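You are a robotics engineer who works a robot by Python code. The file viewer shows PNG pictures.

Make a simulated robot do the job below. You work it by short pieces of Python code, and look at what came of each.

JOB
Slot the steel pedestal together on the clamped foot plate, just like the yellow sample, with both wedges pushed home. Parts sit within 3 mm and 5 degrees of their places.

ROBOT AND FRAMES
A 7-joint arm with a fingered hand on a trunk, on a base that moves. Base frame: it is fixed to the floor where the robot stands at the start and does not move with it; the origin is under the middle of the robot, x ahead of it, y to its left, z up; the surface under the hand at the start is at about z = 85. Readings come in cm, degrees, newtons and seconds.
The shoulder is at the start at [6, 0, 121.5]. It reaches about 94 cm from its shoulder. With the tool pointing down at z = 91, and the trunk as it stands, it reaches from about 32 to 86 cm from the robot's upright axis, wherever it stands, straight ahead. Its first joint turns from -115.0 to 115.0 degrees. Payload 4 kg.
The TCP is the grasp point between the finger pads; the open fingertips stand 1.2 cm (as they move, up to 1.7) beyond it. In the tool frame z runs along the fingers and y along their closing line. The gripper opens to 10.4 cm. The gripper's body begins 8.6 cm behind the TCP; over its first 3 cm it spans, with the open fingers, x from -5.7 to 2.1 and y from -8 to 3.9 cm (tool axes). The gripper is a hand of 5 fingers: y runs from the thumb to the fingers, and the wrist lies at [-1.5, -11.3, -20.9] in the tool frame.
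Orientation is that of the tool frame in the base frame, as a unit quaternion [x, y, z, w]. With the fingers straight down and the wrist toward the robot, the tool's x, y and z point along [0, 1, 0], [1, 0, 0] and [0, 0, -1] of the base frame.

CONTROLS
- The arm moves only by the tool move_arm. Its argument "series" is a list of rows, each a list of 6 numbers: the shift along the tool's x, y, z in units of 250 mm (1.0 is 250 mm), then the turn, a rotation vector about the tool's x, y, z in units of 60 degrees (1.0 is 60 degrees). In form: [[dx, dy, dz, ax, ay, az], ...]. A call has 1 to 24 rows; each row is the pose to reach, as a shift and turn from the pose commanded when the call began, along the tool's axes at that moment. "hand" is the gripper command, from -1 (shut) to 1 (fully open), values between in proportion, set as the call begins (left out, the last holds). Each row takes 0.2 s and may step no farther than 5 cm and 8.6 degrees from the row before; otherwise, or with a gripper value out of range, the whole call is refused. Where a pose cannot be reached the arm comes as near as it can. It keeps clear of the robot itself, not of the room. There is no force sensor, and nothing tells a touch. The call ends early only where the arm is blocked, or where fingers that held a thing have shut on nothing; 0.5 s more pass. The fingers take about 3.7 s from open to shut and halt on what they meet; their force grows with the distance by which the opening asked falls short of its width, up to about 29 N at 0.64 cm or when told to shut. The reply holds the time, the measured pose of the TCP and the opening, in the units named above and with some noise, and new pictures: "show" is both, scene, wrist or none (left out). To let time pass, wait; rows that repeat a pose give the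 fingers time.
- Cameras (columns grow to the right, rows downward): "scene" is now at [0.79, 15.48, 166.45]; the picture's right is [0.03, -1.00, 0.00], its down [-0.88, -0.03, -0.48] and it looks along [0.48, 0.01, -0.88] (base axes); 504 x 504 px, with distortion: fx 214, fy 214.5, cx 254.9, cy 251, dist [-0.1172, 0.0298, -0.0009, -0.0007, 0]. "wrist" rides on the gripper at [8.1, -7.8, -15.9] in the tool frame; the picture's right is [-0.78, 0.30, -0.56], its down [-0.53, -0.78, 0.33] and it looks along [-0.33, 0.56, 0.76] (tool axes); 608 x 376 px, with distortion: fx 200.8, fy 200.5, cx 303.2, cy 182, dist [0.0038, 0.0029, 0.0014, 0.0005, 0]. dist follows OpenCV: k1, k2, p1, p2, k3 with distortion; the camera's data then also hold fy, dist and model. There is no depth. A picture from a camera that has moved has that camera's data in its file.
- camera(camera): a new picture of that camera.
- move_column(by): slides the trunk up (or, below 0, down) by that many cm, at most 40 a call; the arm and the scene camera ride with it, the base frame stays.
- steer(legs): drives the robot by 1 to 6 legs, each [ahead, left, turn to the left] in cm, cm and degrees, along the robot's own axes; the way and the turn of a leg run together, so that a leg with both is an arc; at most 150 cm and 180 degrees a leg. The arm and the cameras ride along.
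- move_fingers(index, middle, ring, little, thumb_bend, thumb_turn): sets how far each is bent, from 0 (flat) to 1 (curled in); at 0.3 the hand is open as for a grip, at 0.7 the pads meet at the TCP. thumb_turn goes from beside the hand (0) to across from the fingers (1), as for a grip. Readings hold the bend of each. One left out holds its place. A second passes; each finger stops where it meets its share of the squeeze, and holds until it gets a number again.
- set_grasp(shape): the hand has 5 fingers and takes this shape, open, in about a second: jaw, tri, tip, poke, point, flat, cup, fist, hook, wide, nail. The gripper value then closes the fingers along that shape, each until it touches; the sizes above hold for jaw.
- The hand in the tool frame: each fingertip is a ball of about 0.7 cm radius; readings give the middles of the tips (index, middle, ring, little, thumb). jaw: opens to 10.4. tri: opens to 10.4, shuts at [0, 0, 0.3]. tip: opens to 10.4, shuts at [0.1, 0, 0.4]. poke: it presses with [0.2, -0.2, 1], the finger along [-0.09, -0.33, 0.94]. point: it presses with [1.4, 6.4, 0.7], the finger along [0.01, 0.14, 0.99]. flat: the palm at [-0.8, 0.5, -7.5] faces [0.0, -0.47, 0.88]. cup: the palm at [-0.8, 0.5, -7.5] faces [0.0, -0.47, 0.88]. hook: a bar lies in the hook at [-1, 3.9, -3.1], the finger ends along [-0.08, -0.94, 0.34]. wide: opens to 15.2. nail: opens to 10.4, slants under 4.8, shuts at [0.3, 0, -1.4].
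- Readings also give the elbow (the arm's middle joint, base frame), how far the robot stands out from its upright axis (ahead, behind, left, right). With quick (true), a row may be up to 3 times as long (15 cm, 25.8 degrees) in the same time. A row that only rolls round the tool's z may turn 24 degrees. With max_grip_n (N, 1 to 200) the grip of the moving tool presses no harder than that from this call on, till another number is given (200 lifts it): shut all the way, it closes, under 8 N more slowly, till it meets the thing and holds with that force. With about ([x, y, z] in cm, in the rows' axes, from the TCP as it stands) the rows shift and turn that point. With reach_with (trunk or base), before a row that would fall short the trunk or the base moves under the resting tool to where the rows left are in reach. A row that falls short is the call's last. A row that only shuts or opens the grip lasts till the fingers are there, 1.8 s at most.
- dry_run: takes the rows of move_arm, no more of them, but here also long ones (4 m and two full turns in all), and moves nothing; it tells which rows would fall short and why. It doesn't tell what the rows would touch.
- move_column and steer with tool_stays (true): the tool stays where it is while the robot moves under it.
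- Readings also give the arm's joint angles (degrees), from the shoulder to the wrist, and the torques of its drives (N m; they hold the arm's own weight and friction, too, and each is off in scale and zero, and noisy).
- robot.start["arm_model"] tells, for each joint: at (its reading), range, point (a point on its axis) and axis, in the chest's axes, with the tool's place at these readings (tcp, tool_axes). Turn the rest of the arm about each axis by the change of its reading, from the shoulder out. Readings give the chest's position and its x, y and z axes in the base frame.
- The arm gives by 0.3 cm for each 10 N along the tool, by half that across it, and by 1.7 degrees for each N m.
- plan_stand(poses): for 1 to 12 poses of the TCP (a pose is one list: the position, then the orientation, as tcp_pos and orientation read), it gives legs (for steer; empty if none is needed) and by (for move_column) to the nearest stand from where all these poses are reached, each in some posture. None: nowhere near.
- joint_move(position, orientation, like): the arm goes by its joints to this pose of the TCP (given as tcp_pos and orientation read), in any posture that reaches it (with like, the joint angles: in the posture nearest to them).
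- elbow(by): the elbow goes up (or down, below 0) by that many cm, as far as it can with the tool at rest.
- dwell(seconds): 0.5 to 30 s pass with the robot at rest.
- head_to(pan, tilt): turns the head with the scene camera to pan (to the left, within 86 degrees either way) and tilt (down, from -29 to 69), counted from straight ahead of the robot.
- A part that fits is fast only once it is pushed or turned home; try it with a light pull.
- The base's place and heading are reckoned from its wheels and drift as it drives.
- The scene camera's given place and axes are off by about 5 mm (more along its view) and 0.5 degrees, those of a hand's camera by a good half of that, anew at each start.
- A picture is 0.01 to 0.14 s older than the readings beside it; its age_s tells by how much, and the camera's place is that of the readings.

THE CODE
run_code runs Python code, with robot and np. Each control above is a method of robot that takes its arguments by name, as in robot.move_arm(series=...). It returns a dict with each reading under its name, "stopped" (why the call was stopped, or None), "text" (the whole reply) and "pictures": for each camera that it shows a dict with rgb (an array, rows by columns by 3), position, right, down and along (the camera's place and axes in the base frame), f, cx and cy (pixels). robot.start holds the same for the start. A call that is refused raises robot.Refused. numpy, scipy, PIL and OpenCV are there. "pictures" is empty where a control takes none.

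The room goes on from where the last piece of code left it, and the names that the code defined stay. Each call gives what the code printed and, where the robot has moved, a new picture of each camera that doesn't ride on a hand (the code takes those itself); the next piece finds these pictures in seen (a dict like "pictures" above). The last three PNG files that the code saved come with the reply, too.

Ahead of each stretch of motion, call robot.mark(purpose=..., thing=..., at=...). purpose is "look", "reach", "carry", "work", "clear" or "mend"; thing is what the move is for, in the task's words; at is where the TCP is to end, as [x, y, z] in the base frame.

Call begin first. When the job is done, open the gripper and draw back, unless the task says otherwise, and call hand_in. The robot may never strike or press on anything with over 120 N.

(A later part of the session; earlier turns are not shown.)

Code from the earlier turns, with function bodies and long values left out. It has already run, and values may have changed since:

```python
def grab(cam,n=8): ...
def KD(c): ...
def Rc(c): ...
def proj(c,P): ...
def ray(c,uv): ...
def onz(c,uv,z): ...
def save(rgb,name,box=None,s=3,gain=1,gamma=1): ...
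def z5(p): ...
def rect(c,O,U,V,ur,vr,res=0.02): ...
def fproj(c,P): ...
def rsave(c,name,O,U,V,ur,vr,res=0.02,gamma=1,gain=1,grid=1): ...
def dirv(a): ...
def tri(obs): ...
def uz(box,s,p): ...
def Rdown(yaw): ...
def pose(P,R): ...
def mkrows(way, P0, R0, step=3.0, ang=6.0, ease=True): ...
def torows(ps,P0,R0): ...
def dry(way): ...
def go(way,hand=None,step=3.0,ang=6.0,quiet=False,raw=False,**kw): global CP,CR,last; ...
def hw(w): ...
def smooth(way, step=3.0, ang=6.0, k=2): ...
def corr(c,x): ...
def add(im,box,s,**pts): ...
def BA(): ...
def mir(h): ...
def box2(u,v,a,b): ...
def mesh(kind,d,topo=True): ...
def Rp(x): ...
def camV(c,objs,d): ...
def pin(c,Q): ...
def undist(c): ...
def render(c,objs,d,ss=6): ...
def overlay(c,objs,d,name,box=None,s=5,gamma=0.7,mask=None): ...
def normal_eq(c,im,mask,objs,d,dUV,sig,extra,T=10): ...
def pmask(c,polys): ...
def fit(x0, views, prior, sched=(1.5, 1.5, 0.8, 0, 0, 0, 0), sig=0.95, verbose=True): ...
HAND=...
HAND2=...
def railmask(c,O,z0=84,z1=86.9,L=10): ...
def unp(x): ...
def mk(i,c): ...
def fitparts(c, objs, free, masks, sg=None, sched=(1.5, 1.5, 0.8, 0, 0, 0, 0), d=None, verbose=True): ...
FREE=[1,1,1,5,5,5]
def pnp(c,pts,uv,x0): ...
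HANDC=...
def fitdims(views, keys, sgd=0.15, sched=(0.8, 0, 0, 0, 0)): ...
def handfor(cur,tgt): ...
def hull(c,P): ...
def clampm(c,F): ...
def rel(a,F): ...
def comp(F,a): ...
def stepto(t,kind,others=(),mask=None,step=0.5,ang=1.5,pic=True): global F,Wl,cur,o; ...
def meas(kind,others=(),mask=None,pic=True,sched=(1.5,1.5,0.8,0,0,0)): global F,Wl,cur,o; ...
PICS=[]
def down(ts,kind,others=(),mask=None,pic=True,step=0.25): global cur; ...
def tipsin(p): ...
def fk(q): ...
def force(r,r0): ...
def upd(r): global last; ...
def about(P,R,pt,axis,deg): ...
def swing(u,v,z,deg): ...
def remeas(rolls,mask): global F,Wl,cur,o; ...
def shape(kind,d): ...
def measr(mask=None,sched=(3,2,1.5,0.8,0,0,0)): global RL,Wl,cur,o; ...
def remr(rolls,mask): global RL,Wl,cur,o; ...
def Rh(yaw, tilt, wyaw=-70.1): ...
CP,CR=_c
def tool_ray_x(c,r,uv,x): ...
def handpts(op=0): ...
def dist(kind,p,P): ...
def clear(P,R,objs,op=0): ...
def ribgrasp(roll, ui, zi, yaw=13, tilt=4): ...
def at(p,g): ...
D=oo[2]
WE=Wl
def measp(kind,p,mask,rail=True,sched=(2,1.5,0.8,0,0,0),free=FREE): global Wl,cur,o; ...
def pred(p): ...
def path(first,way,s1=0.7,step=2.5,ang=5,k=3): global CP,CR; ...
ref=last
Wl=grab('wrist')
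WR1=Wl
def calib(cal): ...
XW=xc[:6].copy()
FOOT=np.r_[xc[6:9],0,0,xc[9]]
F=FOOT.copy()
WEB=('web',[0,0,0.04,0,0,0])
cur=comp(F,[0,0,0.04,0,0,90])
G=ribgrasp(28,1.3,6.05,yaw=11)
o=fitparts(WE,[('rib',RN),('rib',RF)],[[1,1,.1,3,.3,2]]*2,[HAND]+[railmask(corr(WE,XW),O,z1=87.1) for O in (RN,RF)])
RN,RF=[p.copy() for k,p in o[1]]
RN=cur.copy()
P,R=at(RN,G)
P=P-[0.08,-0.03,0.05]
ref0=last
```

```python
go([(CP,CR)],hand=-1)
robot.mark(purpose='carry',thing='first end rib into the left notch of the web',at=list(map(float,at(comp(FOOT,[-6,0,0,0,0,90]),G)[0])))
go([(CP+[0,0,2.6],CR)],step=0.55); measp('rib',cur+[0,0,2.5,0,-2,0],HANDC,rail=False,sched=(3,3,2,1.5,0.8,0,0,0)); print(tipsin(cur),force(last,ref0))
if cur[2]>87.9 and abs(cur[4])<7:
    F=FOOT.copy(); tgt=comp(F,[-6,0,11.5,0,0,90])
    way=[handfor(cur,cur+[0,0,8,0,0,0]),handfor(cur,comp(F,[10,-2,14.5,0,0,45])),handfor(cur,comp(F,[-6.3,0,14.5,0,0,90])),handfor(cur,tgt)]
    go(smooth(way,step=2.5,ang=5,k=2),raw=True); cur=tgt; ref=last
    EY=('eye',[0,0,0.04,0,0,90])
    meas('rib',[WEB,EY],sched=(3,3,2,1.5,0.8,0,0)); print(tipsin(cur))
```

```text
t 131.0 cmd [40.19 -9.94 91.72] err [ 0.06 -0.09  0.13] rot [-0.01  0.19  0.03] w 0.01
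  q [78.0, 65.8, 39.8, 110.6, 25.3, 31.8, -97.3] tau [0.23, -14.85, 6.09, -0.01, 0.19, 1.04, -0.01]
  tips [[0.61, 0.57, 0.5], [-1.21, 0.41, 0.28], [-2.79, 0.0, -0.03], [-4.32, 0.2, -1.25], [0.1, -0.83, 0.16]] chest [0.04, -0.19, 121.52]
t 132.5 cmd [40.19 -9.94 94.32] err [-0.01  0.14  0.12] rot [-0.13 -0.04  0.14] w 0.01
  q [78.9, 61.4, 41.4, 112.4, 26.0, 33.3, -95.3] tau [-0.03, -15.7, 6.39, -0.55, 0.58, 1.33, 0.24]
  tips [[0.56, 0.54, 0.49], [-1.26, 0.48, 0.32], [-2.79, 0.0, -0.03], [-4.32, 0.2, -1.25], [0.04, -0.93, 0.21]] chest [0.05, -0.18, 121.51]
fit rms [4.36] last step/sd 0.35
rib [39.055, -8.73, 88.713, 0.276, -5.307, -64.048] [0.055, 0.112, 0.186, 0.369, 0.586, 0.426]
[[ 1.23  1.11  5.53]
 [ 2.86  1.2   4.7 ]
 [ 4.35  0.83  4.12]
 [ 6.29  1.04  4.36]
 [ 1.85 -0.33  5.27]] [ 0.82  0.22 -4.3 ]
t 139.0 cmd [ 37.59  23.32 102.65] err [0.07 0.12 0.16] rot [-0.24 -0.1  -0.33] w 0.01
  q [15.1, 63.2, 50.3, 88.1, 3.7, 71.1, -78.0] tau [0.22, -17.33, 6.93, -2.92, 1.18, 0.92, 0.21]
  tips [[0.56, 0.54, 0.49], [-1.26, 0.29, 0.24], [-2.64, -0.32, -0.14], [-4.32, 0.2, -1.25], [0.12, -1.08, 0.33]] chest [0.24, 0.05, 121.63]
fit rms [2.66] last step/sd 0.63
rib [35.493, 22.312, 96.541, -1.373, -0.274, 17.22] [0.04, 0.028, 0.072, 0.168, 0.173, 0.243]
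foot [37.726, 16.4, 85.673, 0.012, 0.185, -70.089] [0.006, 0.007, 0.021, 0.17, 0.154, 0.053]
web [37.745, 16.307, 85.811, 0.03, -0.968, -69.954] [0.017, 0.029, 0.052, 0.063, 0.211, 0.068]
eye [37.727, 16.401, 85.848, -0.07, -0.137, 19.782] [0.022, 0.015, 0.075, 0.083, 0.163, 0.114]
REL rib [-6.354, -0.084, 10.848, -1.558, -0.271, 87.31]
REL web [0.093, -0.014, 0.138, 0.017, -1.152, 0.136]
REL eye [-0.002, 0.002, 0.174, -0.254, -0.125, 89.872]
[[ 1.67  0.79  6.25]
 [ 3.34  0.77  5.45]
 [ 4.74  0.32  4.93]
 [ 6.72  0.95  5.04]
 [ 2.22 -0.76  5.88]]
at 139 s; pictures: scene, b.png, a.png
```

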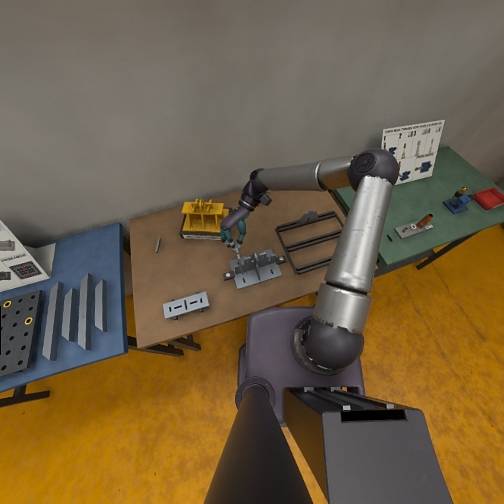

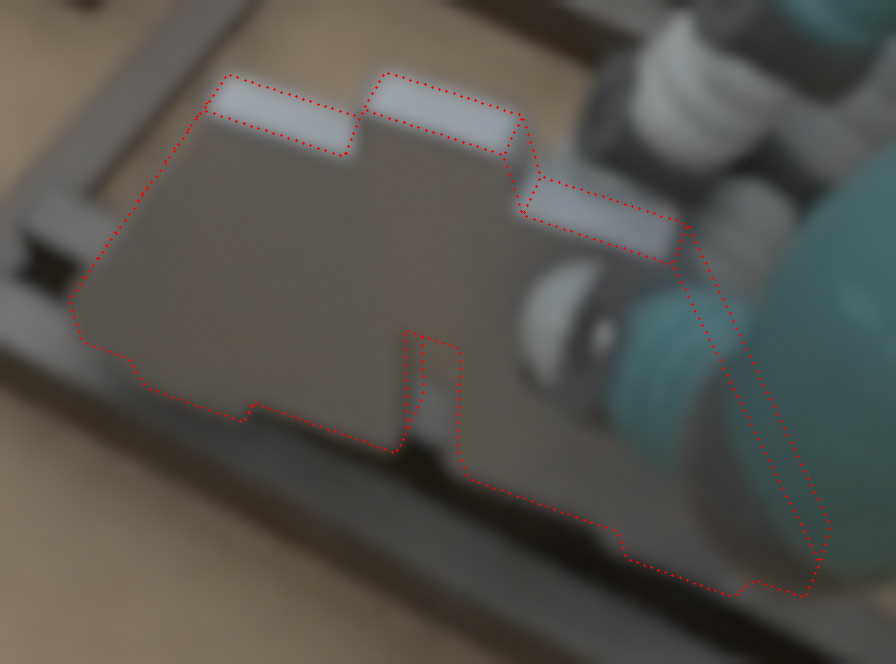

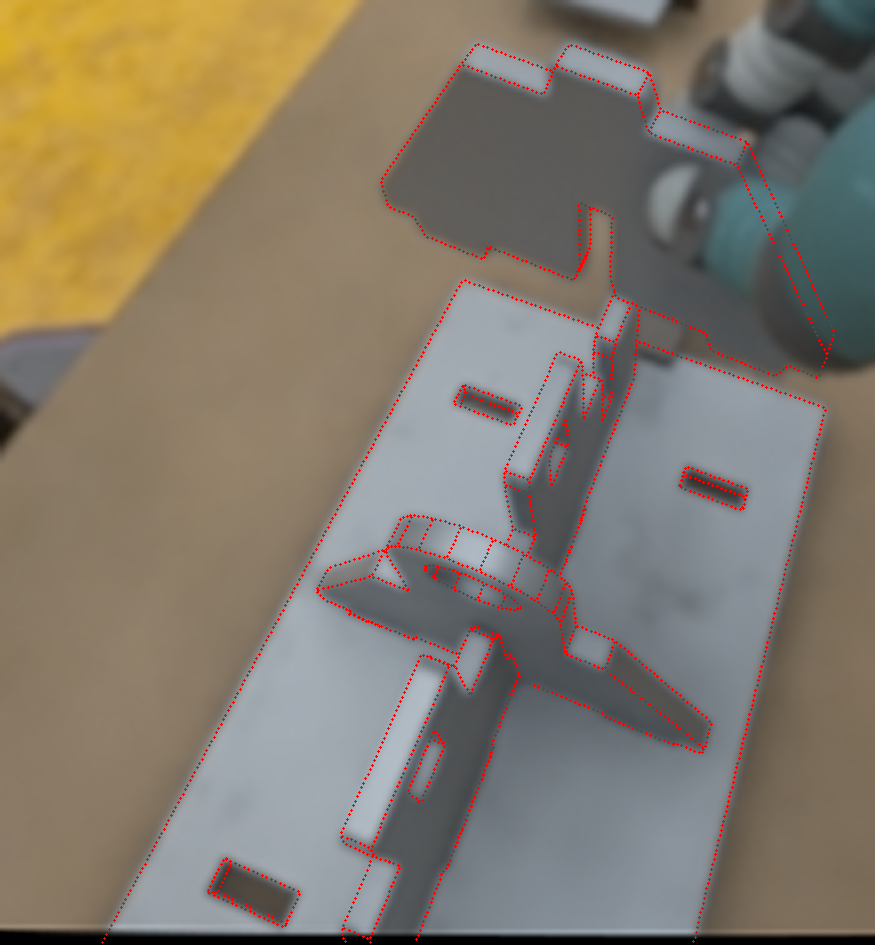

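```python
def ribin(u,others):
    down([[u,0,10.0,0,0,90],[u,0,7.6,0,0,90]],'rib',others,step=0.8,pic=False)
    down([[u,0,7.2,0,0,90],[u,0,4.0,0,0,90]],'rib',others,step=0.6); f=force(last,ref); print(f,tipsin(cur))
    if f[2]>6 or abs(rel(cur,F)[2]-4)>0.4: return
    down([[u,0,3.8,0,0,90],[u,0,2.7,0,0,90]],'rib',others,step=0.3); f=force(last,ref); print(f)
    if rel(cur,F)[2]>3.0 or f[2]>6: return
    down([[u,0,1.15,0,0,90]],'rib',others,step=0.4); print(force(last,ref))
ribin(-6,[WEB,EY])
```

```text
t 140.7 cmd [37.82 22.98 99.4 ] err [0.04 0.08 0.15] rot [-0.21 -0.01  0.22] w 0.01
  q [13.6, 68.3, 48.7, 84.9, 1.4, 72.6, -81.6] tau [0.79, -18.44, 6.95, -2.22, 1.15, 1.02, 0.18]
  tips [[0.73, 0.33, 0.46], [-0.73, 0.45, 0.23], [-2.7, -0.11, 0.06], [-4.32, 0.2, -1.25], [0.12, -1.08, 0.33]] chest [0.24, 0.05, 121.63]
fit rms [2.58] last step/sd 0.56
rib [35.654, 22.013, 93.368, 2.717, -0.084, 23.705] [0.052, 0.028, 0.091, 0.172, 0.164, 0.161]
foot [37.612, 16.388, 85.474, -0.092, 0.266, -70.136] [0.005, 0.006, 0.018, 0.162, 0.151, 0.053]
web [37.546, 16.471, 85.53, -0.044, 0.712, -70.287] [0.011, 0.023, 0.034, 0.057, 0.182, 0.058]
eye [37.629, 16.4, 85.666, 0.026, -0.142, 19.758] [0.017, 0.013, 0.055, 0.081, 0.142, 0.1]
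REL rib [-5.993, 0.057, 7.866, 2.445, -0.158, 93.841]
REL web [-0.1, -0.034, 0.055, 0.049, 0.447, -0.15]
REL eye [-0.007, 0.019, 0.192, -0.24, -0.234, 89.894]
t 143.3 cmd [37.74 23.08 95.52] err [0.01 0.01 0.14] rot [0.17 0.05 0.01] w 0.01
  q [13.4, 71.0, 46.2, 86.0, 0.7, 66.4, -81.1] tau [0.28, -18.27, 7.23, -1.68, 1.14, 1.14, 0.23]
  tips [[0.73, 0.33, 0.46], [-1.09, 0.33, 0.27], [-2.71, -0.21, 0.03], [-4.32, 0.2, -1.25], [0.12, -1.08, 0.33]] chest [0.24, 0.05, 121.63]
fit rms [2.66] last step/sd 0.31
rib [35.699, 22.146, 89.42, -0.691, -0.297, 17.598] [0.035, 0.021, 0.066, 0.138, 0.18, 0.138]
foot [37.774, 16.533, 85.609, -0.097, 0.276, -70.209] [0.005, 0.006, 0.015, 0.157, 0.145, 0.057]
web [37.691, 16.664, 85.636, 0.132, 1.07, -70.403] [0.012, 0.025, 0.026, 0.05, 0.174, 0.053]
eye [37.77, 16.546, 85.746, -0.014, -0.043, 19.735] [0.017, 0.01, 0.038, 0.064, 0.114, 0.083]
REL rib [-6.002, -0.058, 3.781, -0.963, -0.404, 87.809]
REL web [-0.151, -0.034, 0.026, 0.23, 0.794, -0.193]
REL eye [-0.014, 0.001, 0.137, -0.29, -0.14, 89.945]
[ 1.19  0.5  -0.29] [[ 1.4   0.5   6.29]
 [ 3.02  0.68  5.47]
 [ 4.53  0.3   4.72]
 [ 6.56  0.75  4.97]
 [ 2.03 -0.84  5.86]]
t 145.1 cmd [37.83 23.1  94.42] err [0.12 0.09 0.04] rot [-0.07  0.17 -0.27] w 0.01
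  q [12.1, 73.4, 45.6, 83.4, -0.2, 68.4, -82.5] tau [0.28, -18.2, 7.03, -1.9, 0.93, 1.13, 0.14]
  tips [[0.73, 0.33, 0.46], [-1.06, 0.37, 0.12], [-2.71, -0.21, 0.03], [-4.32, 0.2, -1.25], [0.08, -1.08, 0.33]] chest [0.23, 0.06, 121.63]
fit rms [2.93] last step/sd 0.93
rib [35.408, 22.192, 88.309, 0.93, 0.781, 19.434] [0.043, 0.022, 0.073, 0.14, 0.161, 0.131]
foot [37.535, 16.505, 85.648, -0.123, 0.253, -69.991] [0.005, 0.006, 0.017, 0.16, 0.144, 0.059]
web [37.512, 16.51, 85.658, 0.015, 0.011, -70.028] [0.011, 0.02, 0.02, 0.048, 0.142, 0.054]
eye [37.563, 16.5, 85.788, 0.03, 0.561, 19.924] [0.018, 0.012, 0.057, 0.071, 0.133, 0.121]
REL rib [-6.082, -0.058, 2.634, 0.678, 0.655, 89.422]
REL web [-0.012, -0.019, 0.01, 0.138, -0.242, -0.037]
REL eye [0.014, 0.025, 0.139, -0.223, 0.438, 89.913]
[0.98 1.   0.3 ]
t 146.3 cmd [37.81 23.11 92.97] err [ 0.02 -0.06  0.15] rot [-0.13 -0.07  0.02] w 0.01
  q [11.3, 74.4, 44.9, 83.0, -1.5, 67.5, -83.3] tau [0.53, -18.95, 6.33, -2.06, 0.66, 1.12, 0.08]
  tips [[0.73, 0.33, 0.46], [-1.06, 0.37, 0.12], [-2.68, -0.2, -0.13], [-4.32, 0.2, -1.25], [0.18, -1.02, 0.33]] chest [0.23, 0.08, 121.63]
fit rms [2.74] last step/sd 0.34
rib [35.646, 22.184, 86.797, 0.31, -0.272, 19.695] [0.085, 0.039, 0.143, 0.246, 0.221, 0.186]
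foot [37.712, 16.508, 85.524, -0.224, 0.216, -70.005] [0.006, 0.006, 0.018, 0.163, 0.155, 0.073]
web [37.674, 16.498, 85.551, 0.045, -0.092, -70.029] [0.009, 0.017, 0.018, 0.047, 0.122, 0.049]
eye [37.728, 16.515, 85.699, 0.064, -0.144, 19.845] [0.017, 0.009, 0.038, 0.067, 0.14, 0.081]
REL rib [-6.045, -0.005, 1.25, 0.095, -0.497, 89.701]
REL web [-0.004, -0.038, 0.026, 0.269, -0.307, -0.026]
REL eye [-0.002, 0.017, 0.175, -0.151, -0.368, 89.85]
[0.36 2.09 0.64]
at 146 s; pictures: scene, a.png
```

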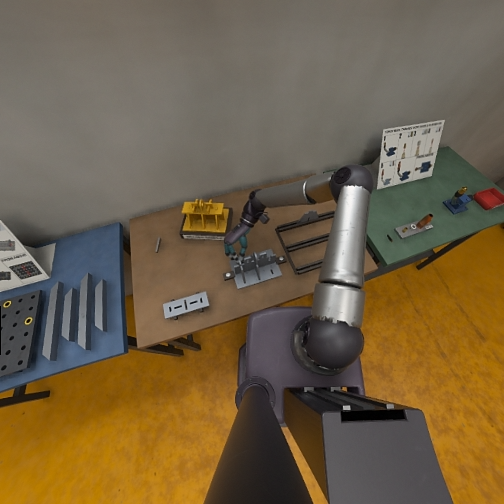

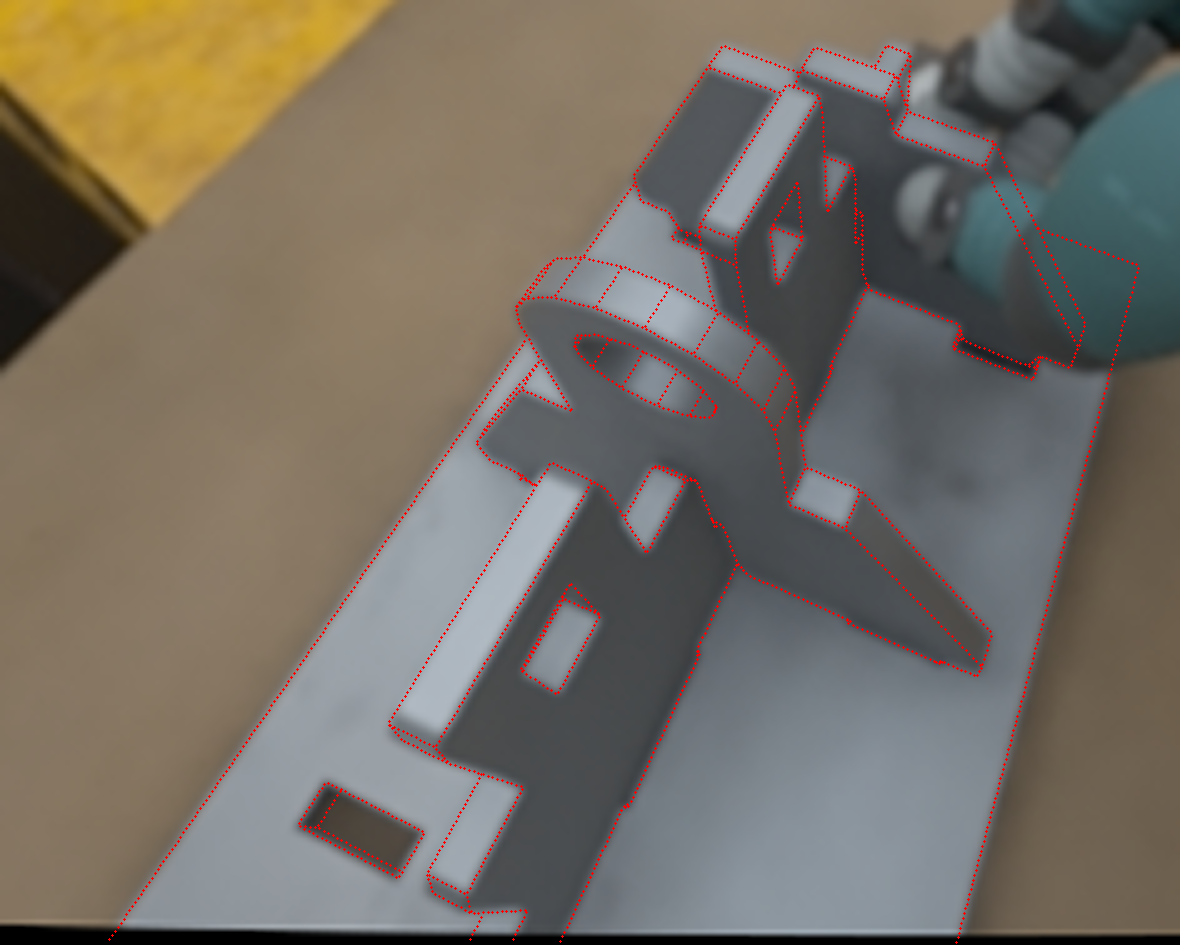

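```python
def ribseat(u,others):
    down([[u,0,1.0,-0.1,-0.2,90],[u,0,0.4,-0.1,-0.2,90]],'rib',others,step=0.18); f=force(last,ref); print(f)
    if rel(cur,F)[2]>0.68 or f[2]>5: return False
    down([[u,0,-0.2,-0.1,-0.2,90]],'rib',others,step=0.2); print(force(last,ref)); return True
ribseat(-6,[WEB,EY])
```

```text
t 148.0 cmd [37.84 23.12 92.11] err [0.1  0.03 0.03] rot [ 0.16 -0.28 -0.28] w 0.01
  q [10.9, 75.6, 44.4, 82.2, -1.8, 67.0, -83.7] tau [0.34, -18.93, 6.73, -1.51, 0.82, 1.04, 0.18]
  tips [[0.73, 0.33, 0.46], [-1.03, 0.35, 0.2], [-2.68, -0.2, -0.13], [-4.32, 0.2, -1.25], [0.04, -1.11, 0.36]] chest [0.23, 0.06, 121.63]
fit rms [2.85] last step/sd 0.43
rib [36.052, 21.841, 86.565, 0.346, 0.043, 19.212] [0.179, 0.092, 0.294, 0.587, 0.192, 0.465]
foot [37.638, 16.474, 85.566, -0.342, 0.245, -70.074] [0.006, 0.007, 0.019, 0.17, 0.147, 0.072]
web [37.599, 16.492, 85.608, 0.057, 0.098, -70.146] [0.008, 0.015, 0.018, 0.047, 0.107, 0.047]
eye [37.657, 16.474, 85.775, 0.055, 0.03, 19.841] [0.015, 0.008, 0.031, 0.057, 0.106, 0.08]
REL rib [-5.591, 0.332, 0.978, 0.105, -0.301, 89.285]
REL web [-0.031, -0.03, 0.042, 0.399, -0.147, -0.073]
REL eye [0.006, 0.016, 0.21, -0.19, -0.312, 89.915]
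[0.93 1.21 0.69]
at 148 s; pictures: scene, a.png
```

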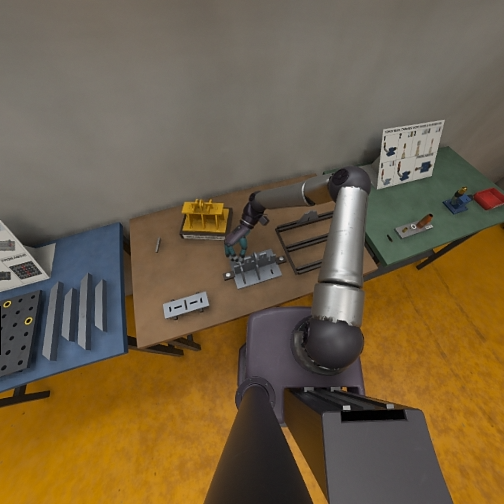

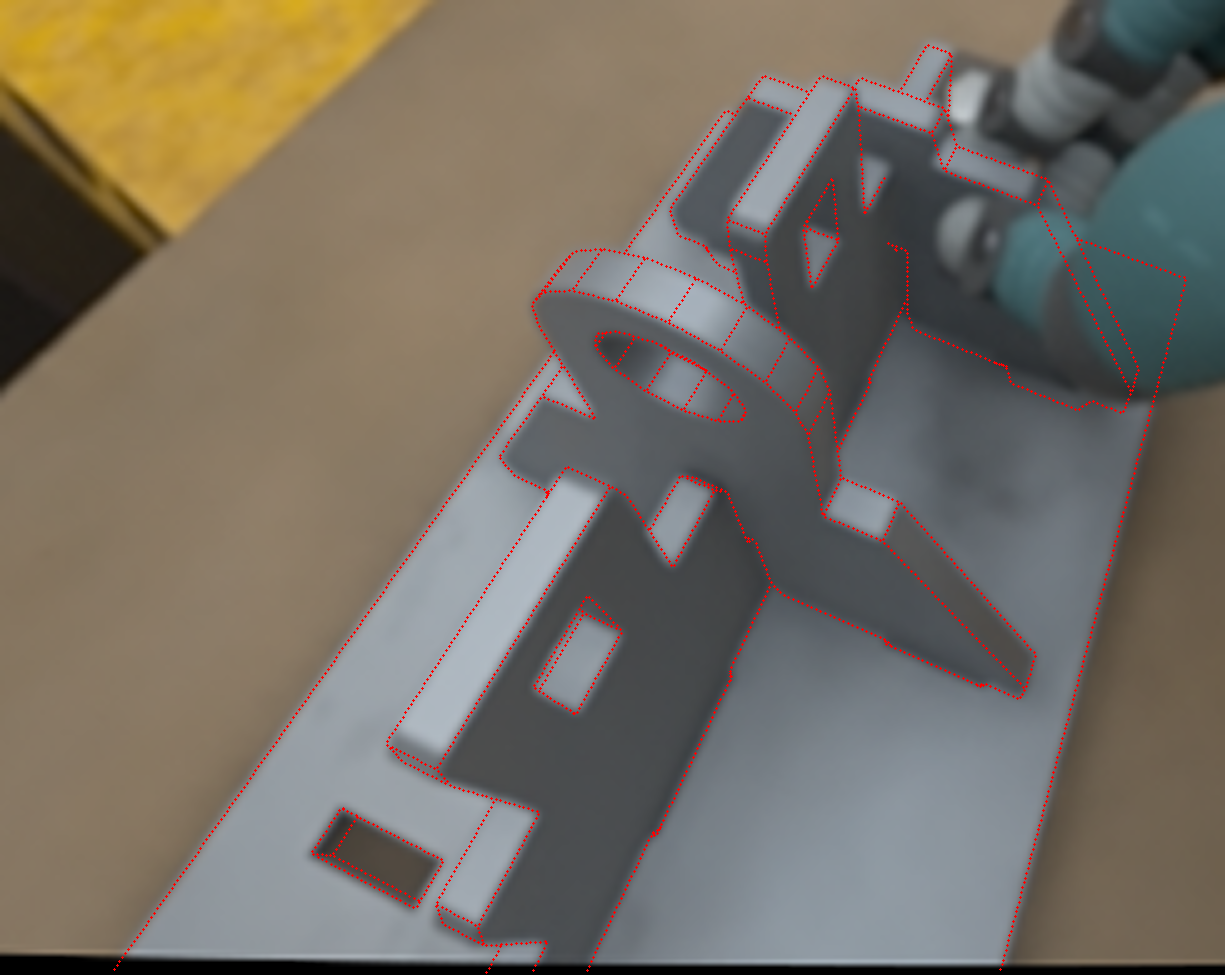

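```python
def measin(u,z,others,mask=None,kind='rib'):
    global cur,F,Wl,o
    Wl=grab('wrist',6); PICS.append(Wl); cc=corr(Wl,XW)
    x0=np.r_[F,[u,0,z,0,0,90],np.concatenate([p for k,p in others])]; s=np.r_[1,1,1,.3,.3,3,.04,.04,.6,1,2,3,[.05,.05,.2,.5,.3,.5]*len(others)]
    f=lambda x:(cc,[(kind,comp(x[:6],x[6:12])),('foot',x[:6])]+[(k,comp(x[:6],x[12+6*i:18+6*i])) for i,(k,p) in enumerate(others)],D)
    x,sd=fit(x0,[(Wl,[mask or HANDC]+clampm(Wl,F),f)],lambda x:(x-x0)/s,sched=(1.5,1.5,0.8,0,0,0),sig=0.9)
    o=f(x); F=x[:6]; cur=o[1][0][1]; print(x.reshape(-1,6),sd[6:12]); overlay(*o,'a.png',s=5)
measin(-6,0.4,[WEB,EY])
if rel(cur,F)[2]<0.6:
    go([(CP-[0,0,rel(cur,F)[2]+0.15],CR)],step=0.2); measin(-6,0.1,[WEB,EY]); print(force(last,ref))
```

```text
fit rms [2.76] last step/sd 0.30
[[ 37.64  16.47  85.57  -0.24   0.24 -70.07]
 [ -5.98  -0.01   0.26  -0.47  -0.08  89.96]
 [ -0.04  -0.03   0.06   0.25   0.    -0.1 ]
 [  0.     0.01   0.19  -0.17  -0.23  89.92]] [0.03 0.03 0.08 0.35 0.27 0.36]
t 148.8 cmd [37.84 23.12 91.7 ] err [ 0.02 -0.03  0.21] rot [ 0.16 -0.28 -0.28] w 0.01
  q [10.8, 75.9, 44.3, 82.1, -1.9, 67.0, -83.8] tau [0.24, -18.89, 6.53, -2.33, 0.81, 1.07, 0.11]
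  tips [[0.73, 0.33, 0.46], [-1.03, 0.35, 0.2], [-2.68, -0.2, -0.13], [-4.32, 0.2, -1.25], [0.04, -1.11, 0.36]] chest [0.23, 0.06, 121.63]
fit rms [2.78] last step/sd 0.40
[[ 37.63  16.47  85.5   -0.24   0.24 -70.1 ]
 [ -5.98  -0.     0.04  -0.56  -0.23  89.88]
 [ -0.05  -0.03   0.06   0.18   0.13  -0.18]
 [  0.01   0.02   0.19  -0.14  -0.27  89.88]] [0.03 0.03 0.08 0.31 0.26 0.33]
[0.2  1.46 0.29]
at 149 s; pictures: scene, a.png
```

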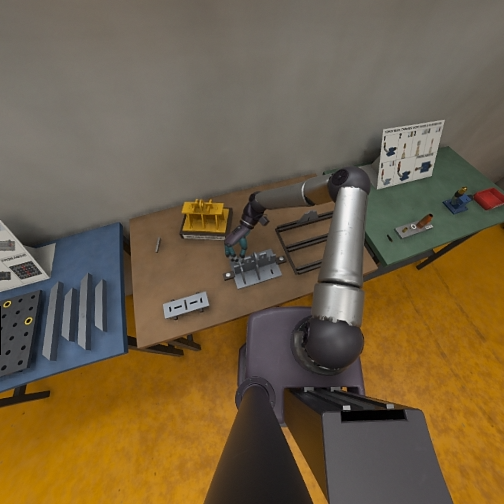

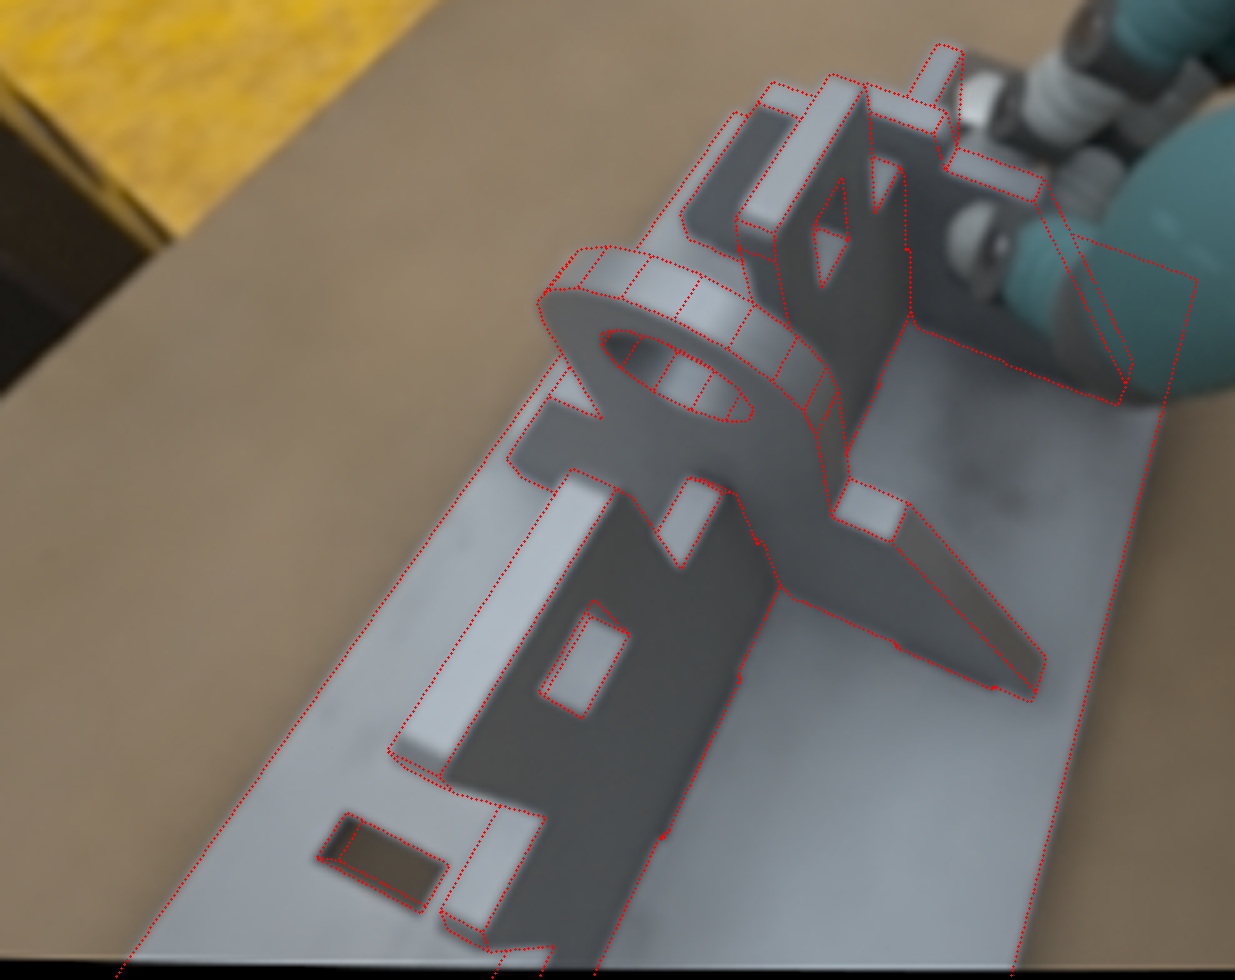

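```python
robot.mark(purpose='clear',thing='first end rib',at=list(map(float,CP+2.5*dirv(20)+[0,0,10])))
go([(CP+0.05*dirv(20),CR)]*4,raw=True,hand=hw(2.4),quiet=True)
go(smooth([(CP+2.5*dirv(20)+[0,0,10],CR)],step=2,k=3),raw=True)
RL_=('rib',[-6,0,0.04,0,0,90]); measin(-6,0.05,[WEB,EY],mask=HAND)
robot.mark(purpose='reach',thing='second end rib',at=list(map(float,at(RF,G)[0])))
way=[at(RF+[0,0,8,0,0,0],G),at(RF+[0,0,3.5,0,0,0],G)]; print(dry(way+[at(RF,G)]))
```

```text
t 152.8 cmd [ 40.24  23.99 101.7 ] err [ 0.01 -0.09  0.11] rot [ 0.17 -0.14 -0.15] w 2.36
  q [11.4, 66.5, 48.8, 80.2, 2.0, 75.8, -78.2] tau [0.36, -18.95, 6.48, -2.79, 0.8, 0.73, 0.08]
  tips [[0.59, 2.03, 0.39], [-1.12, 1.98, 0.44], [-2.8, 2.02, -0.03], [-4.24, 2.09, -1.22], [-0.02, -1.93, 0.25]] chest [0.23, 0.05, 121.63]
fit rms [2.71] last step/sd 0.07
[[ 37.61  16.41  85.67  -0.2    0.24 -70.11]
 [ -6.     0.    -0.08  -0.54  -0.62  89.68]
 [ -0.03  -0.04   0.05   0.13  -0.2   -0.02]
 [ -0.01   0.     0.21  -0.19  -0.09  89.94]] [0.03 0.04 0.13 0.38 0.43 0.37]
every row is in reach
fingertips at the last pose, as now bent (base frame): [[64.9, -7.8, 92.0], [65.7, -9.2, 91.2], [66.5, -10.6, 90.8], [67.4, -12.2, 91.3], [61.7, -10.2, 91.2]]
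at 153 s; pictures: scene, a.png
```

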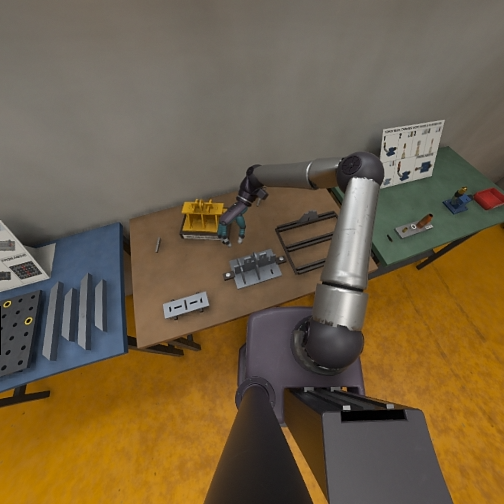

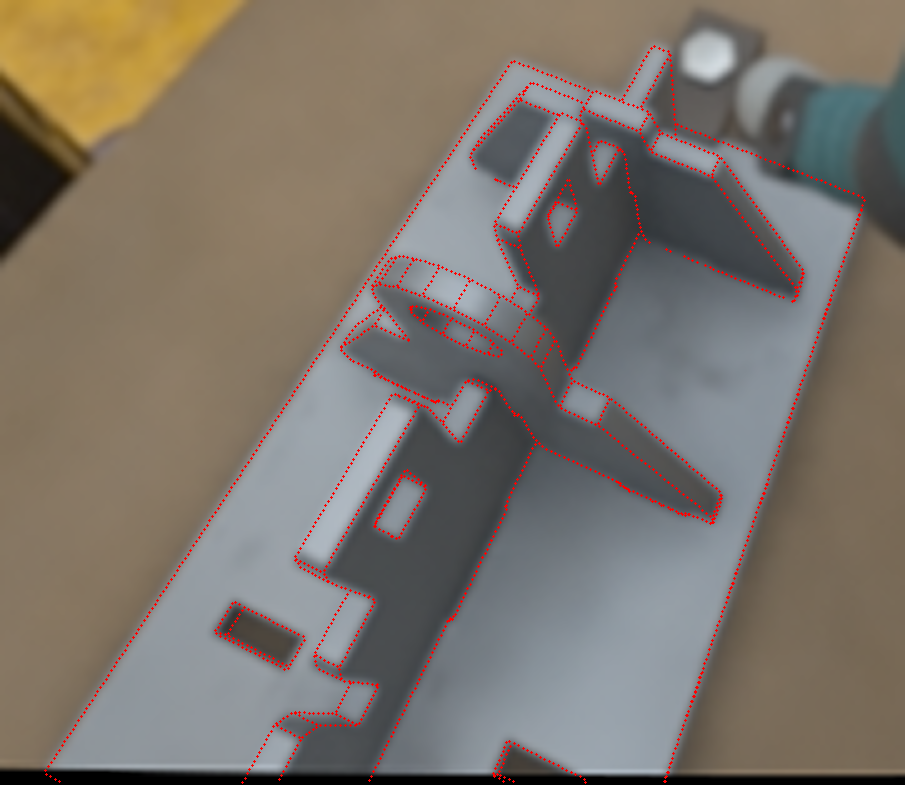

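```python
oo=fitdims([(c,[('eye',comp(F,[0,0,0.1,0,0,90])),('foot',F),('web',F+[0,0,.04,0,0,0]),('rib',comp(F,RL_[1]))],[FREE,[1,1,1,.3,.3,3],FREE,FREE],[m]+clampm(c,F)) for c,m in [(PICS[-1],HAND),(PICS[-2],HANDC)]]+[(WR1,[('eye',[37.5, 16.344, 98.118, 3.785, 2.656, 30.374])],[FREE],[HANDC])],['ec','er','eh','rs','rb','rv','rsd','rsl','rm','rbw','rbt'])
for c,ob,d in oo[:2]: print(rel(ob[0][1],ob[1][1]))
go(smooth(way,step=3,ang=6,k=2),raw=True,hand=hw(4.2))
measp('rib',RF,HAND,free=[1,1,.1,3,.3,2]); RF=cur.copy(); RF[3:5]=0
P,R=at(RF,ribgrasp(28,1.2,6.0,yaw=10)); P=P-[0.08,-0.03,0.1]
go(smooth([(P,R)],step=1.5,k=2),raw=True); ref0=last
measp('rib',RF,HAND2,free=[1,1,.1,3,.3,2]); print(pred(cur))
```

```text
fit rms [2.7  2.66 2.86] last step/sd 0.54
{'ec': (3.218, 0.021), 'er': (1.867, 0.014), 'eh': (1.048, 0.01), 'rs': (2.755, 0.021), 'rb': (5.533, 0.033), 'rv': (1.038, 0.048), 'rsd': (3.525, 0.04), 'rsl': (0.377, 0.019), 'rm': (0.465, 0.121), 'rbw': (1.041, 0.076), 'rbt': (0.815, 0.078)}
[[ 37.66  16.42  86.08   0.08   0.24  19.82]
 [ 37.61  16.41  85.64  -0.38   0.39 -70.16]
 [ 37.55  16.48  85.73  -0.06   0.61 -70.29]
 [ 35.66  22.02  85.86  -0.03  -0.48  19.39]
 [ 37.66  16.47  85.79   0.19   0.11  19.8 ]
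 [ 37.64  16.45  85.47  -0.63   0.3  -70.12]
 [ 37.58  16.57  85.6   -0.05   0.98 -70.47]
 [ 35.94  21.92  86.23   0.73   0.03  19.41]
 [ 37.54  16.31  98.24   3.95   2.73  30.35]]
[[0.06 0.02 0.18 0.09 0.24 0.12]
 [0.01 0.01 0.04 0.26 0.18 0.07]
 [0.01 0.02 0.04 0.07 0.12 0.06]
 [0.22 0.08 0.49 0.46 0.4  0.38]
 [0.03 0.01 0.1  0.09 0.14 0.07]
 [0.01 0.01 0.02 0.21 0.17 0.07]
 [0.01 0.02 0.02 0.05 0.16 0.06]
 [0.17 0.08 0.28 0.52 0.23 0.4 ]
 [0.05 0.04 0.12 0.2  0.1  0.23]]
[ 0.01  0.04  0.44 -0.32 -0.14 89.98]
[-0.02  0.01  0.32 -0.12 -0.52 89.92]
t 157.7 cmd [63.38 -9.44 95.25] err [ 0.06 -0.1   0.2 ] rot [-0.17  0.11  0.13] w 4.1
  q [49.2, 72.2, 39.9, 70.8, 21.0, 43.9, -71.0] tau [0.02, -21.1, 6.21, -3.53, 0.55, 0.34, 0.1]
  tips [[0.63, 2.86, 0.37], [-1.06, 2.77, 0.38], [-2.82, 2.95, -0.03], [-4.23, 3.05, -1.25], [0.08, -2.9, 0.3]] chest [0.27, 0.03, 121.58]
fit rms [2.44] last step/sd 0.01
rib [62.565, -7.495, 85.769, 0.205, 0.019, -70.068] [0.095, 0.058, 0.086, 0.746, 0.283, 0.357]
t 159.1 cmd [63.32 -9.28 91.65] err [0.28 0.07 0.04] rot [ 0.07 -0.24  0.05] w 4.1
  q [48.8, 76.5, 39.7, 69.7, 20.8, 41.3, -73.0] tau [0.11, -20.31, 6.45, -3.49, 0.51, 0.39, 0.04]
  tips [[0.63, 2.86, 0.37], [-1.06, 2.77, 0.38], [-2.82, 2.95, -0.03], [-4.23, 3.05, -1.25], [0.08, -2.9, 0.3]] chest [0.27, 0.03, 121.58]
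fit rms [2.54] last step/sd 0.04
rib [62.51, -7.602, 85.759, 0.292, -0.023, -70.207] [0.043, 0.043, 0.069, 0.346, 0.251, 0.279]
[[ 1.09  1.1   5.94]
 [ 2.69  1.03  5.14]
 [ 4.29  0.99  4.68]
 [ 6.1   1.36  5.11]
 [ 1.77 -0.39  5.69]]
at 159 s; pictures: scene, b.png
```

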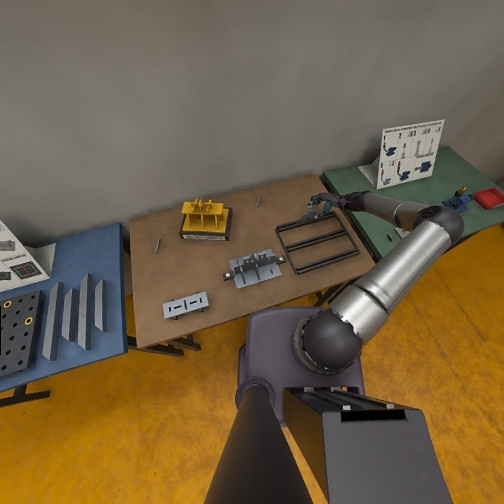

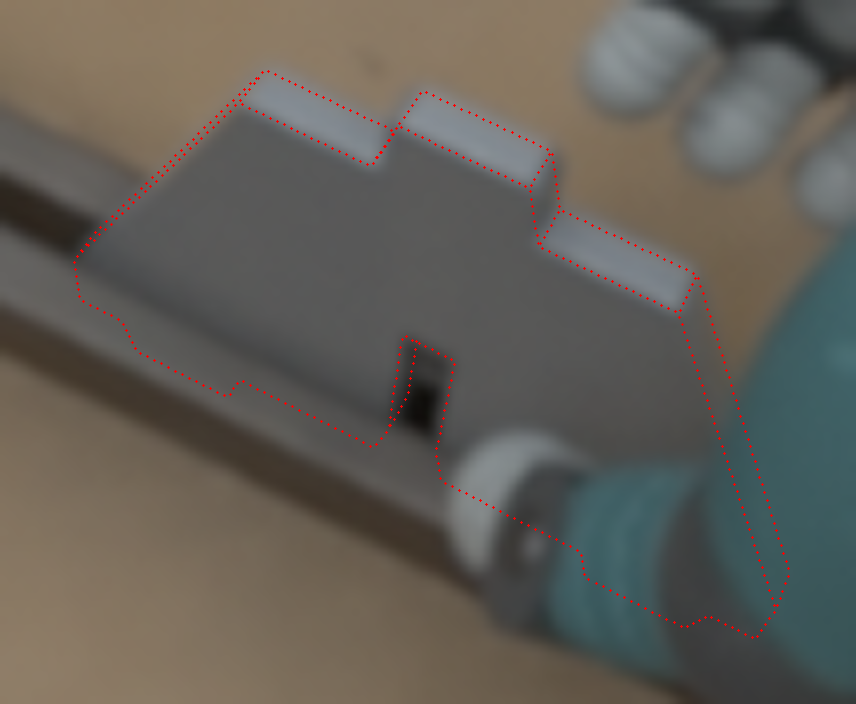

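```python
go([(CP-0.25*dirv(20)+0.18*dirv(-70),CR)]*10,raw=True,hand=-1)
robot.mark(purpose='carry',thing='second end rib into the right notch of the web',at=list(map(float,at(comp(FOOT,[6,0,0,0,0,90]),G)[0])))
c0=cur.copy()
go([(CP+[0,0,2.6],CR)],step=0.55); measp('rib',cur+[0,0,2.5,0,-3,3],HANDC,rail=False,sched=(3,3,2,1.5,0.8,0,0,0),free=[.5,.5,.15,5,5,5]); print(tipsin(cur),force(last,ref0))
if cur[2]>87.9 and abs(cur[4])<8:
    F=FOOT.copy(); tgt=comp(F,[6.3,0,10,0,0,90])
    way=[handfor(cur,cur+[0,0,5,0,0,0]),handfor(cur,comp(F,[10,1,13,0,0,90])),handfor(cur,comp(F,[6.5,0,12.5,0,0,90])),handfor(cur,tgt)]
    go(smooth(way,step=2.5,ang=5,k=2),raw=True); cur=tgt; ref=last
    meas('rib',[WEB,EY,RL_],sched=(3,3,2,1.5,0.8,0,0)); print(tipsin(cur))
```

```text
t 161.8 cmd [63.15 -9.54 91.65] err [ 0.14  0.07 -0.06] rot [-0.08 -0.28  0.05] w 0.0
  q [49.2, 76.6, 39.7, 69.9, 20.8, 41.4, -73.4] tau [-0.19, -21.17, 6.97, -3.85, 0.79, 0.75, 0.18]
  tips [[0.72, 0.83, 0.41], [-1.33, 0.63, 0.43], [-2.78, 0.03, -0.16], [-4.13, 0.36, -1.27], [0.18, -0.58, 0.2]] chest [0.3, 0.03, 121.58]
t 163.4 cmd [63.15 -9.54 94.25] err [ 0.28 -0.08  0.07] rot [-0.08 -0.28  0.05] w 0.03
  q [49.0, 72.7, 38.8, 71.5, 22.8, 42.5, -72.5] tau [-0.13, -22.59, 7.0, -4.06, 1.03, 0.76, 0.16]
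  tips [[0.55, 1.02, 0.42], [-1.41, 0.51, 0.27], [-2.78, -0.14, -0.15], [-4.13, 0.36, -1.27], [0.18, -0.58, 0.2]] chest [0.24, -0.13, 121.52]
fit rms [5.46] last step/sd 0.69
rib [62.528, -7.63, 88.35, 0.918, -1.576, -72.355] [0.062, 0.075, 0.13, 0.393, 0.36, 0.887]
[[ 1.5   1.25  5.94]
 [ 3.33  1.15  5.07]
 [ 4.81  0.77  4.69]
 [ 6.44  1.49  5.09]
 [ 2.17 -0.24  5.74]] [ 0.46  0.05 -4.1 ]
t 170.6 cmd [ 41.99  11.39 101.56] err [-0.01  0.11  0.1 ] rot [-0.08  0.01 -0.19] w 0.0
  q [23.0, 63.5, 46.3, 82.4, -3.7, 84.3, -91.5] tau [0.59, -18.49, 6.48, -3.15, 1.03, 1.26, 0.14]
  tips [[0.47, 0.8, 0.28], [-1.34, 0.58, 0.35], [-2.8, 0.11, -0.17], [-4.13, 0.36, -1.27], [-0.06, -0.66, 0.33]] chest [0.33, 0.04, 121.41]
fit rms [2.71] last step/sd 0.88
rib [40.01, 10.516, 95.818, -0.735, 1.359, 23.093] [0.038, 0.022, 0.074, 0.162, 0.134, 0.182]
foot [37.658, 16.502, 85.727, 0.019, 0.081, -70.169] [0.012, 0.011, 0.043, 0.192, 0.173, 0.089]
web [37.621, 16.524, 85.742, 0.215, 0.103, -69.993] [0.056, 0.068, 0.164, 0.229, 0.46, 0.214]
eye [37.674, 16.538, 85.847, 0.059, -0.235, 19.596] [0.129, 0.109, 0.176, 0.484, 0.708, 0.956]
rib [35.678, 22.124, 85.839, -0.173, -0.179, 19.817] [0.101, 0.156, 0.168, 1.402, 0.631, 0.951]
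REL rib [6.415, 0.185, 10.1, -0.814, 1.383, 93.261]
REL web [-0.033, -0.028, 0.014, 0.195, 0.022, 0.177]
REL eye [-0.029, 0.027, 0.12, -0.022, -0.216, 89.766]
REL rib [-5.96, 0.044, 0.103, -0.254, -0.16, 89.987]
[[ 1.43  0.79  5.97]
 [ 3.01  0.86  5.06]
 [ 4.58  0.59  4.78]
 [ 6.24  0.96  5.17]
 [ 2.02 -0.56  5.48]]
at 171 s; pictures: scene, b.png, a.png
```

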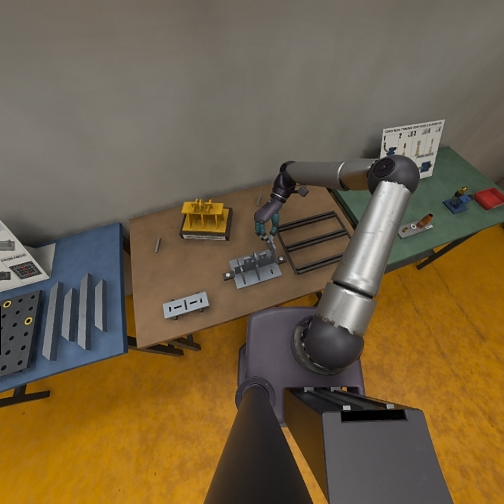

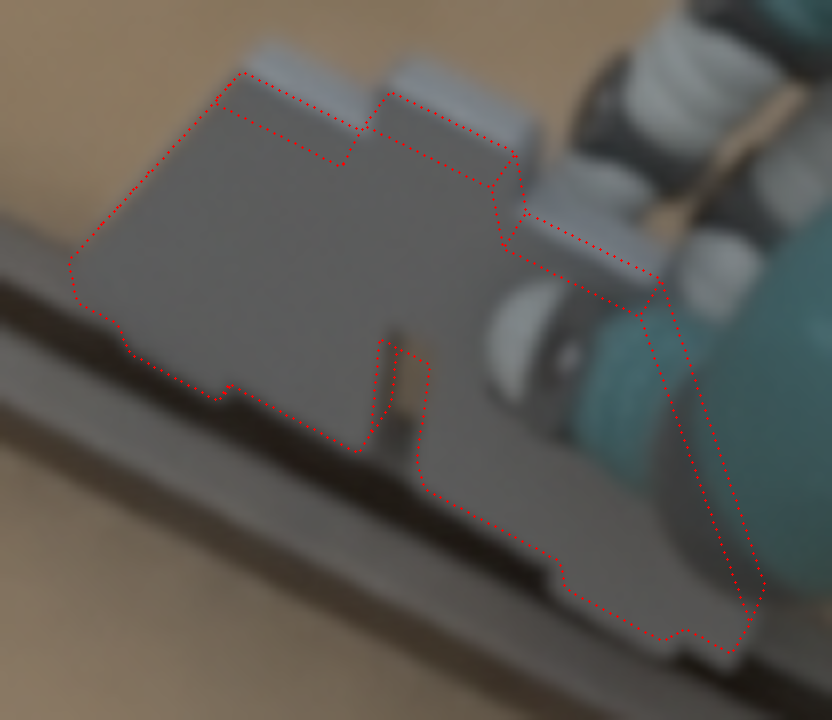

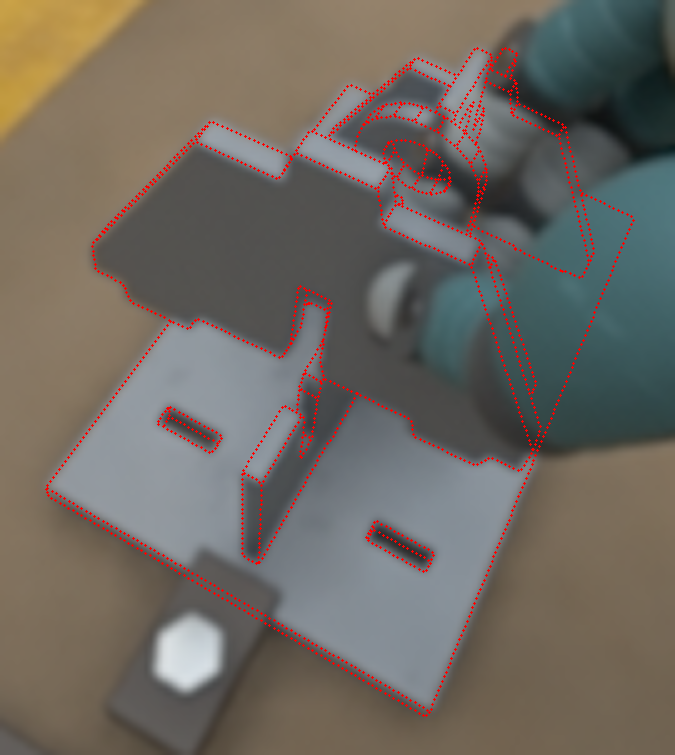

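```python
def meas(kind,others=(),mask=None,pic=True,sched=(2,1.5,1.5,0.8,0,0,0),pri=(.4,.4,.3,4,4,5)):
    global cur,F,Wl,o,XL
    Wl=grab('wrist',6); PICS.append(Wl); cc=corr(Wl,XW); others=list(others)
    x0=np.concatenate([F,rel(cur,F)]+[p for k,p in others]); x0[3:5]=0; s=np.r_[.3,.3,.2,.25,.25,1,pri,[.04,.04,.1,.3,.2,.3]*len(others)]
    f=lambda x:(cc,[(kind,comp(x[:6],x[6:12])),('foot',x[:6])]+[(k,comp(x[:6],x[12+6*i:18+6*i])) for i,(k,p) in enumerate(others)],D)
    ms=mask if (mask is not None and not isinstance(mask[0],tuple)) else [mask or HANDC]
    x,sd=fit(x0,[(Wl,ms+clampm(Wl,F),f)],lambda x:(x-x0)/s,sched=sched,sig=0.9)
    o=f(x); F=x[:6]; cur=o[1][0][1]; XL=x.reshape(-1,6); print('F',F,'REL',x[6:12],sd[6:12])
    if pic: overlay(*o,'a.png',s=5)
EY=('eye',[0,0,0.15,0,0,90])
down([[6,0,9.4,0,0,90],[6,0,7.6,0,0,90]],'rib',[WEB,EY,RL_],step=0.7,pic=False)
def ribin(u,others):
    down([[u,0,7.2,0,0,90],[u,0,4.0,0,0,90]],'rib',others,step=0.6); f=force(last,ref); print(f,tipsin(cur))
    if f[2]>6 or abs(rel(cur,F)[2]-4)>0.4: return
    down([[u,0,3.8,0,0,90],[u,0,2.7,0,0,90]],'rib',others,step=0.3); f=force(last,ref); print(f)
    if rel(cur,F)[2]>3.0 or f[2]>6: return
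    down([[u,0,1.15,0,0,90]],'rib',others,step=0.4); print(force(last,ref))
ribin(6,[WEB,EY,RL_])
```

```text
t 172.2 cmd [41.62 11.48 99.11] err [-0.07 -0.09  0.05] rot [-0.25 -0.03  0.22] w 0.03
  q [24.7, 65.1, 45.7, 84.7, -3.7, 79.2, -92.8] tau [0.58, -18.15, 6.19, -2.99, 0.99, 1.08, 0.16]
  tips [[0.43, 0.73, 0.26], [-0.92, 0.56, 0.37], [-2.77, 0.27, -0.04], [-4.13, 0.36, -1.27], [-0.19, -0.81, 0.32]] chest [0.33, 0.03, 121.41]
fit rms [2.62] last step/sd 0.15
F [ 37.69  16.44  85.62   0.05   0.07 -70.14] REL [ 6.14 -0.05  7.9   2.14  0.98 94.15] [0.05 0.05 0.1  0.24 0.23 0.22]
t 174.7 cmd [41.51 11.66 95.24] err [0.12 0.01 0.12] rot [-0.02  0.33  0.08] w 0.05
  q [24.6, 67.9, 43.5, 85.9, -4.4, 72.2, -92.2] tau [0.29, -18.68, 6.54, -2.7, 0.95, 1.06, 0.16]
  tips [[0.48, 0.84, 0.33], [-1.01, 0.57, 0.42], [-2.75, 0.07, -0.15], [-4.13, 0.36, -1.27], [-0.16, -0.79, 0.36]] chest [0.32, 0.03, 121.41]
fit rms [2.37] last step/sd 0.22
F [ 37.63  16.4   85.62   0.2    0.23 -70.15] REL [ 5.79  0.06  3.74 -0.59 -0.4  87.61] [0.04 0.03 0.09 0.21 0.21 0.16]
[ 0.22 -0.57  1.27] [[ 1.53  0.84  6.02]
 [ 2.82  0.76  5.23]
 [ 4.66  0.44  4.89]
 [ 6.37  0.82  5.28]
 [ 2.2  -0.69  5.52]]
t 176.4 cmd [41.55 11.49 94.19] err [ 0.08 -0.13  0.02] rot [-0.04 -0.15 -0.13] w 0.05
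  q [23.8, 69.6, 43.0, 84.4, -5.6, 73.2, -93.8] tau [0.13, -18.37, 6.71, -2.23, 1.09, 0.83, 0.18]
  tips [[0.48, 0.84, 0.33], [-1.01, 0.57, 0.42], [-2.73, 0.04, -0.21], [-4.13, 0.36, -1.27], [0.05, -0.77, 0.26]] chest [0.32, 0.02, 121.41]
fit rms [2.45] last step/sd 0.29
F [ 37.7   16.53  85.75   0.07   0.22 -70.1 ] REL [ 6.06  0.07  2.66 -0.84 -1.06 87.63] [0.04 0.03 0.08 0.22 0.2  0.16]
[ 0.49 -1.73  2.28]
t 177.7 cmd [41.57 11.56 92.65] err [0.08 0.05 0.17] rot [ 0.14 -0.32  0.  ] w 0.04
  q [22.2, 72.5, 42.2, 81.7, -6.8, 75.1, -95.2] tau [-0.34, -18.45, 6.43, -1.8, 1.11, 1.08, 0.17]
  tips [[0.48, 0.84, 0.33], [-1.06, 0.6, 0.36], [-2.73, 0.04, -0.21], [-4.13, 0.36, -1.27], [0.05, -0.77, 0.26]] chest [0.34, 0.02, 121.41]
fit rms [2.69] last step/sd 0.24
F [ 37.63  16.47  85.6    0.12   0.18 -70.24] REL [ 6.04  0.04  1.25  0.22 -0.45 90.15] [0.05 0.05 0.12 0.28 0.23 0.2 ]
[ 1.68 -1.59  2.08]
at 178 s; pictures: scene, a.png
```

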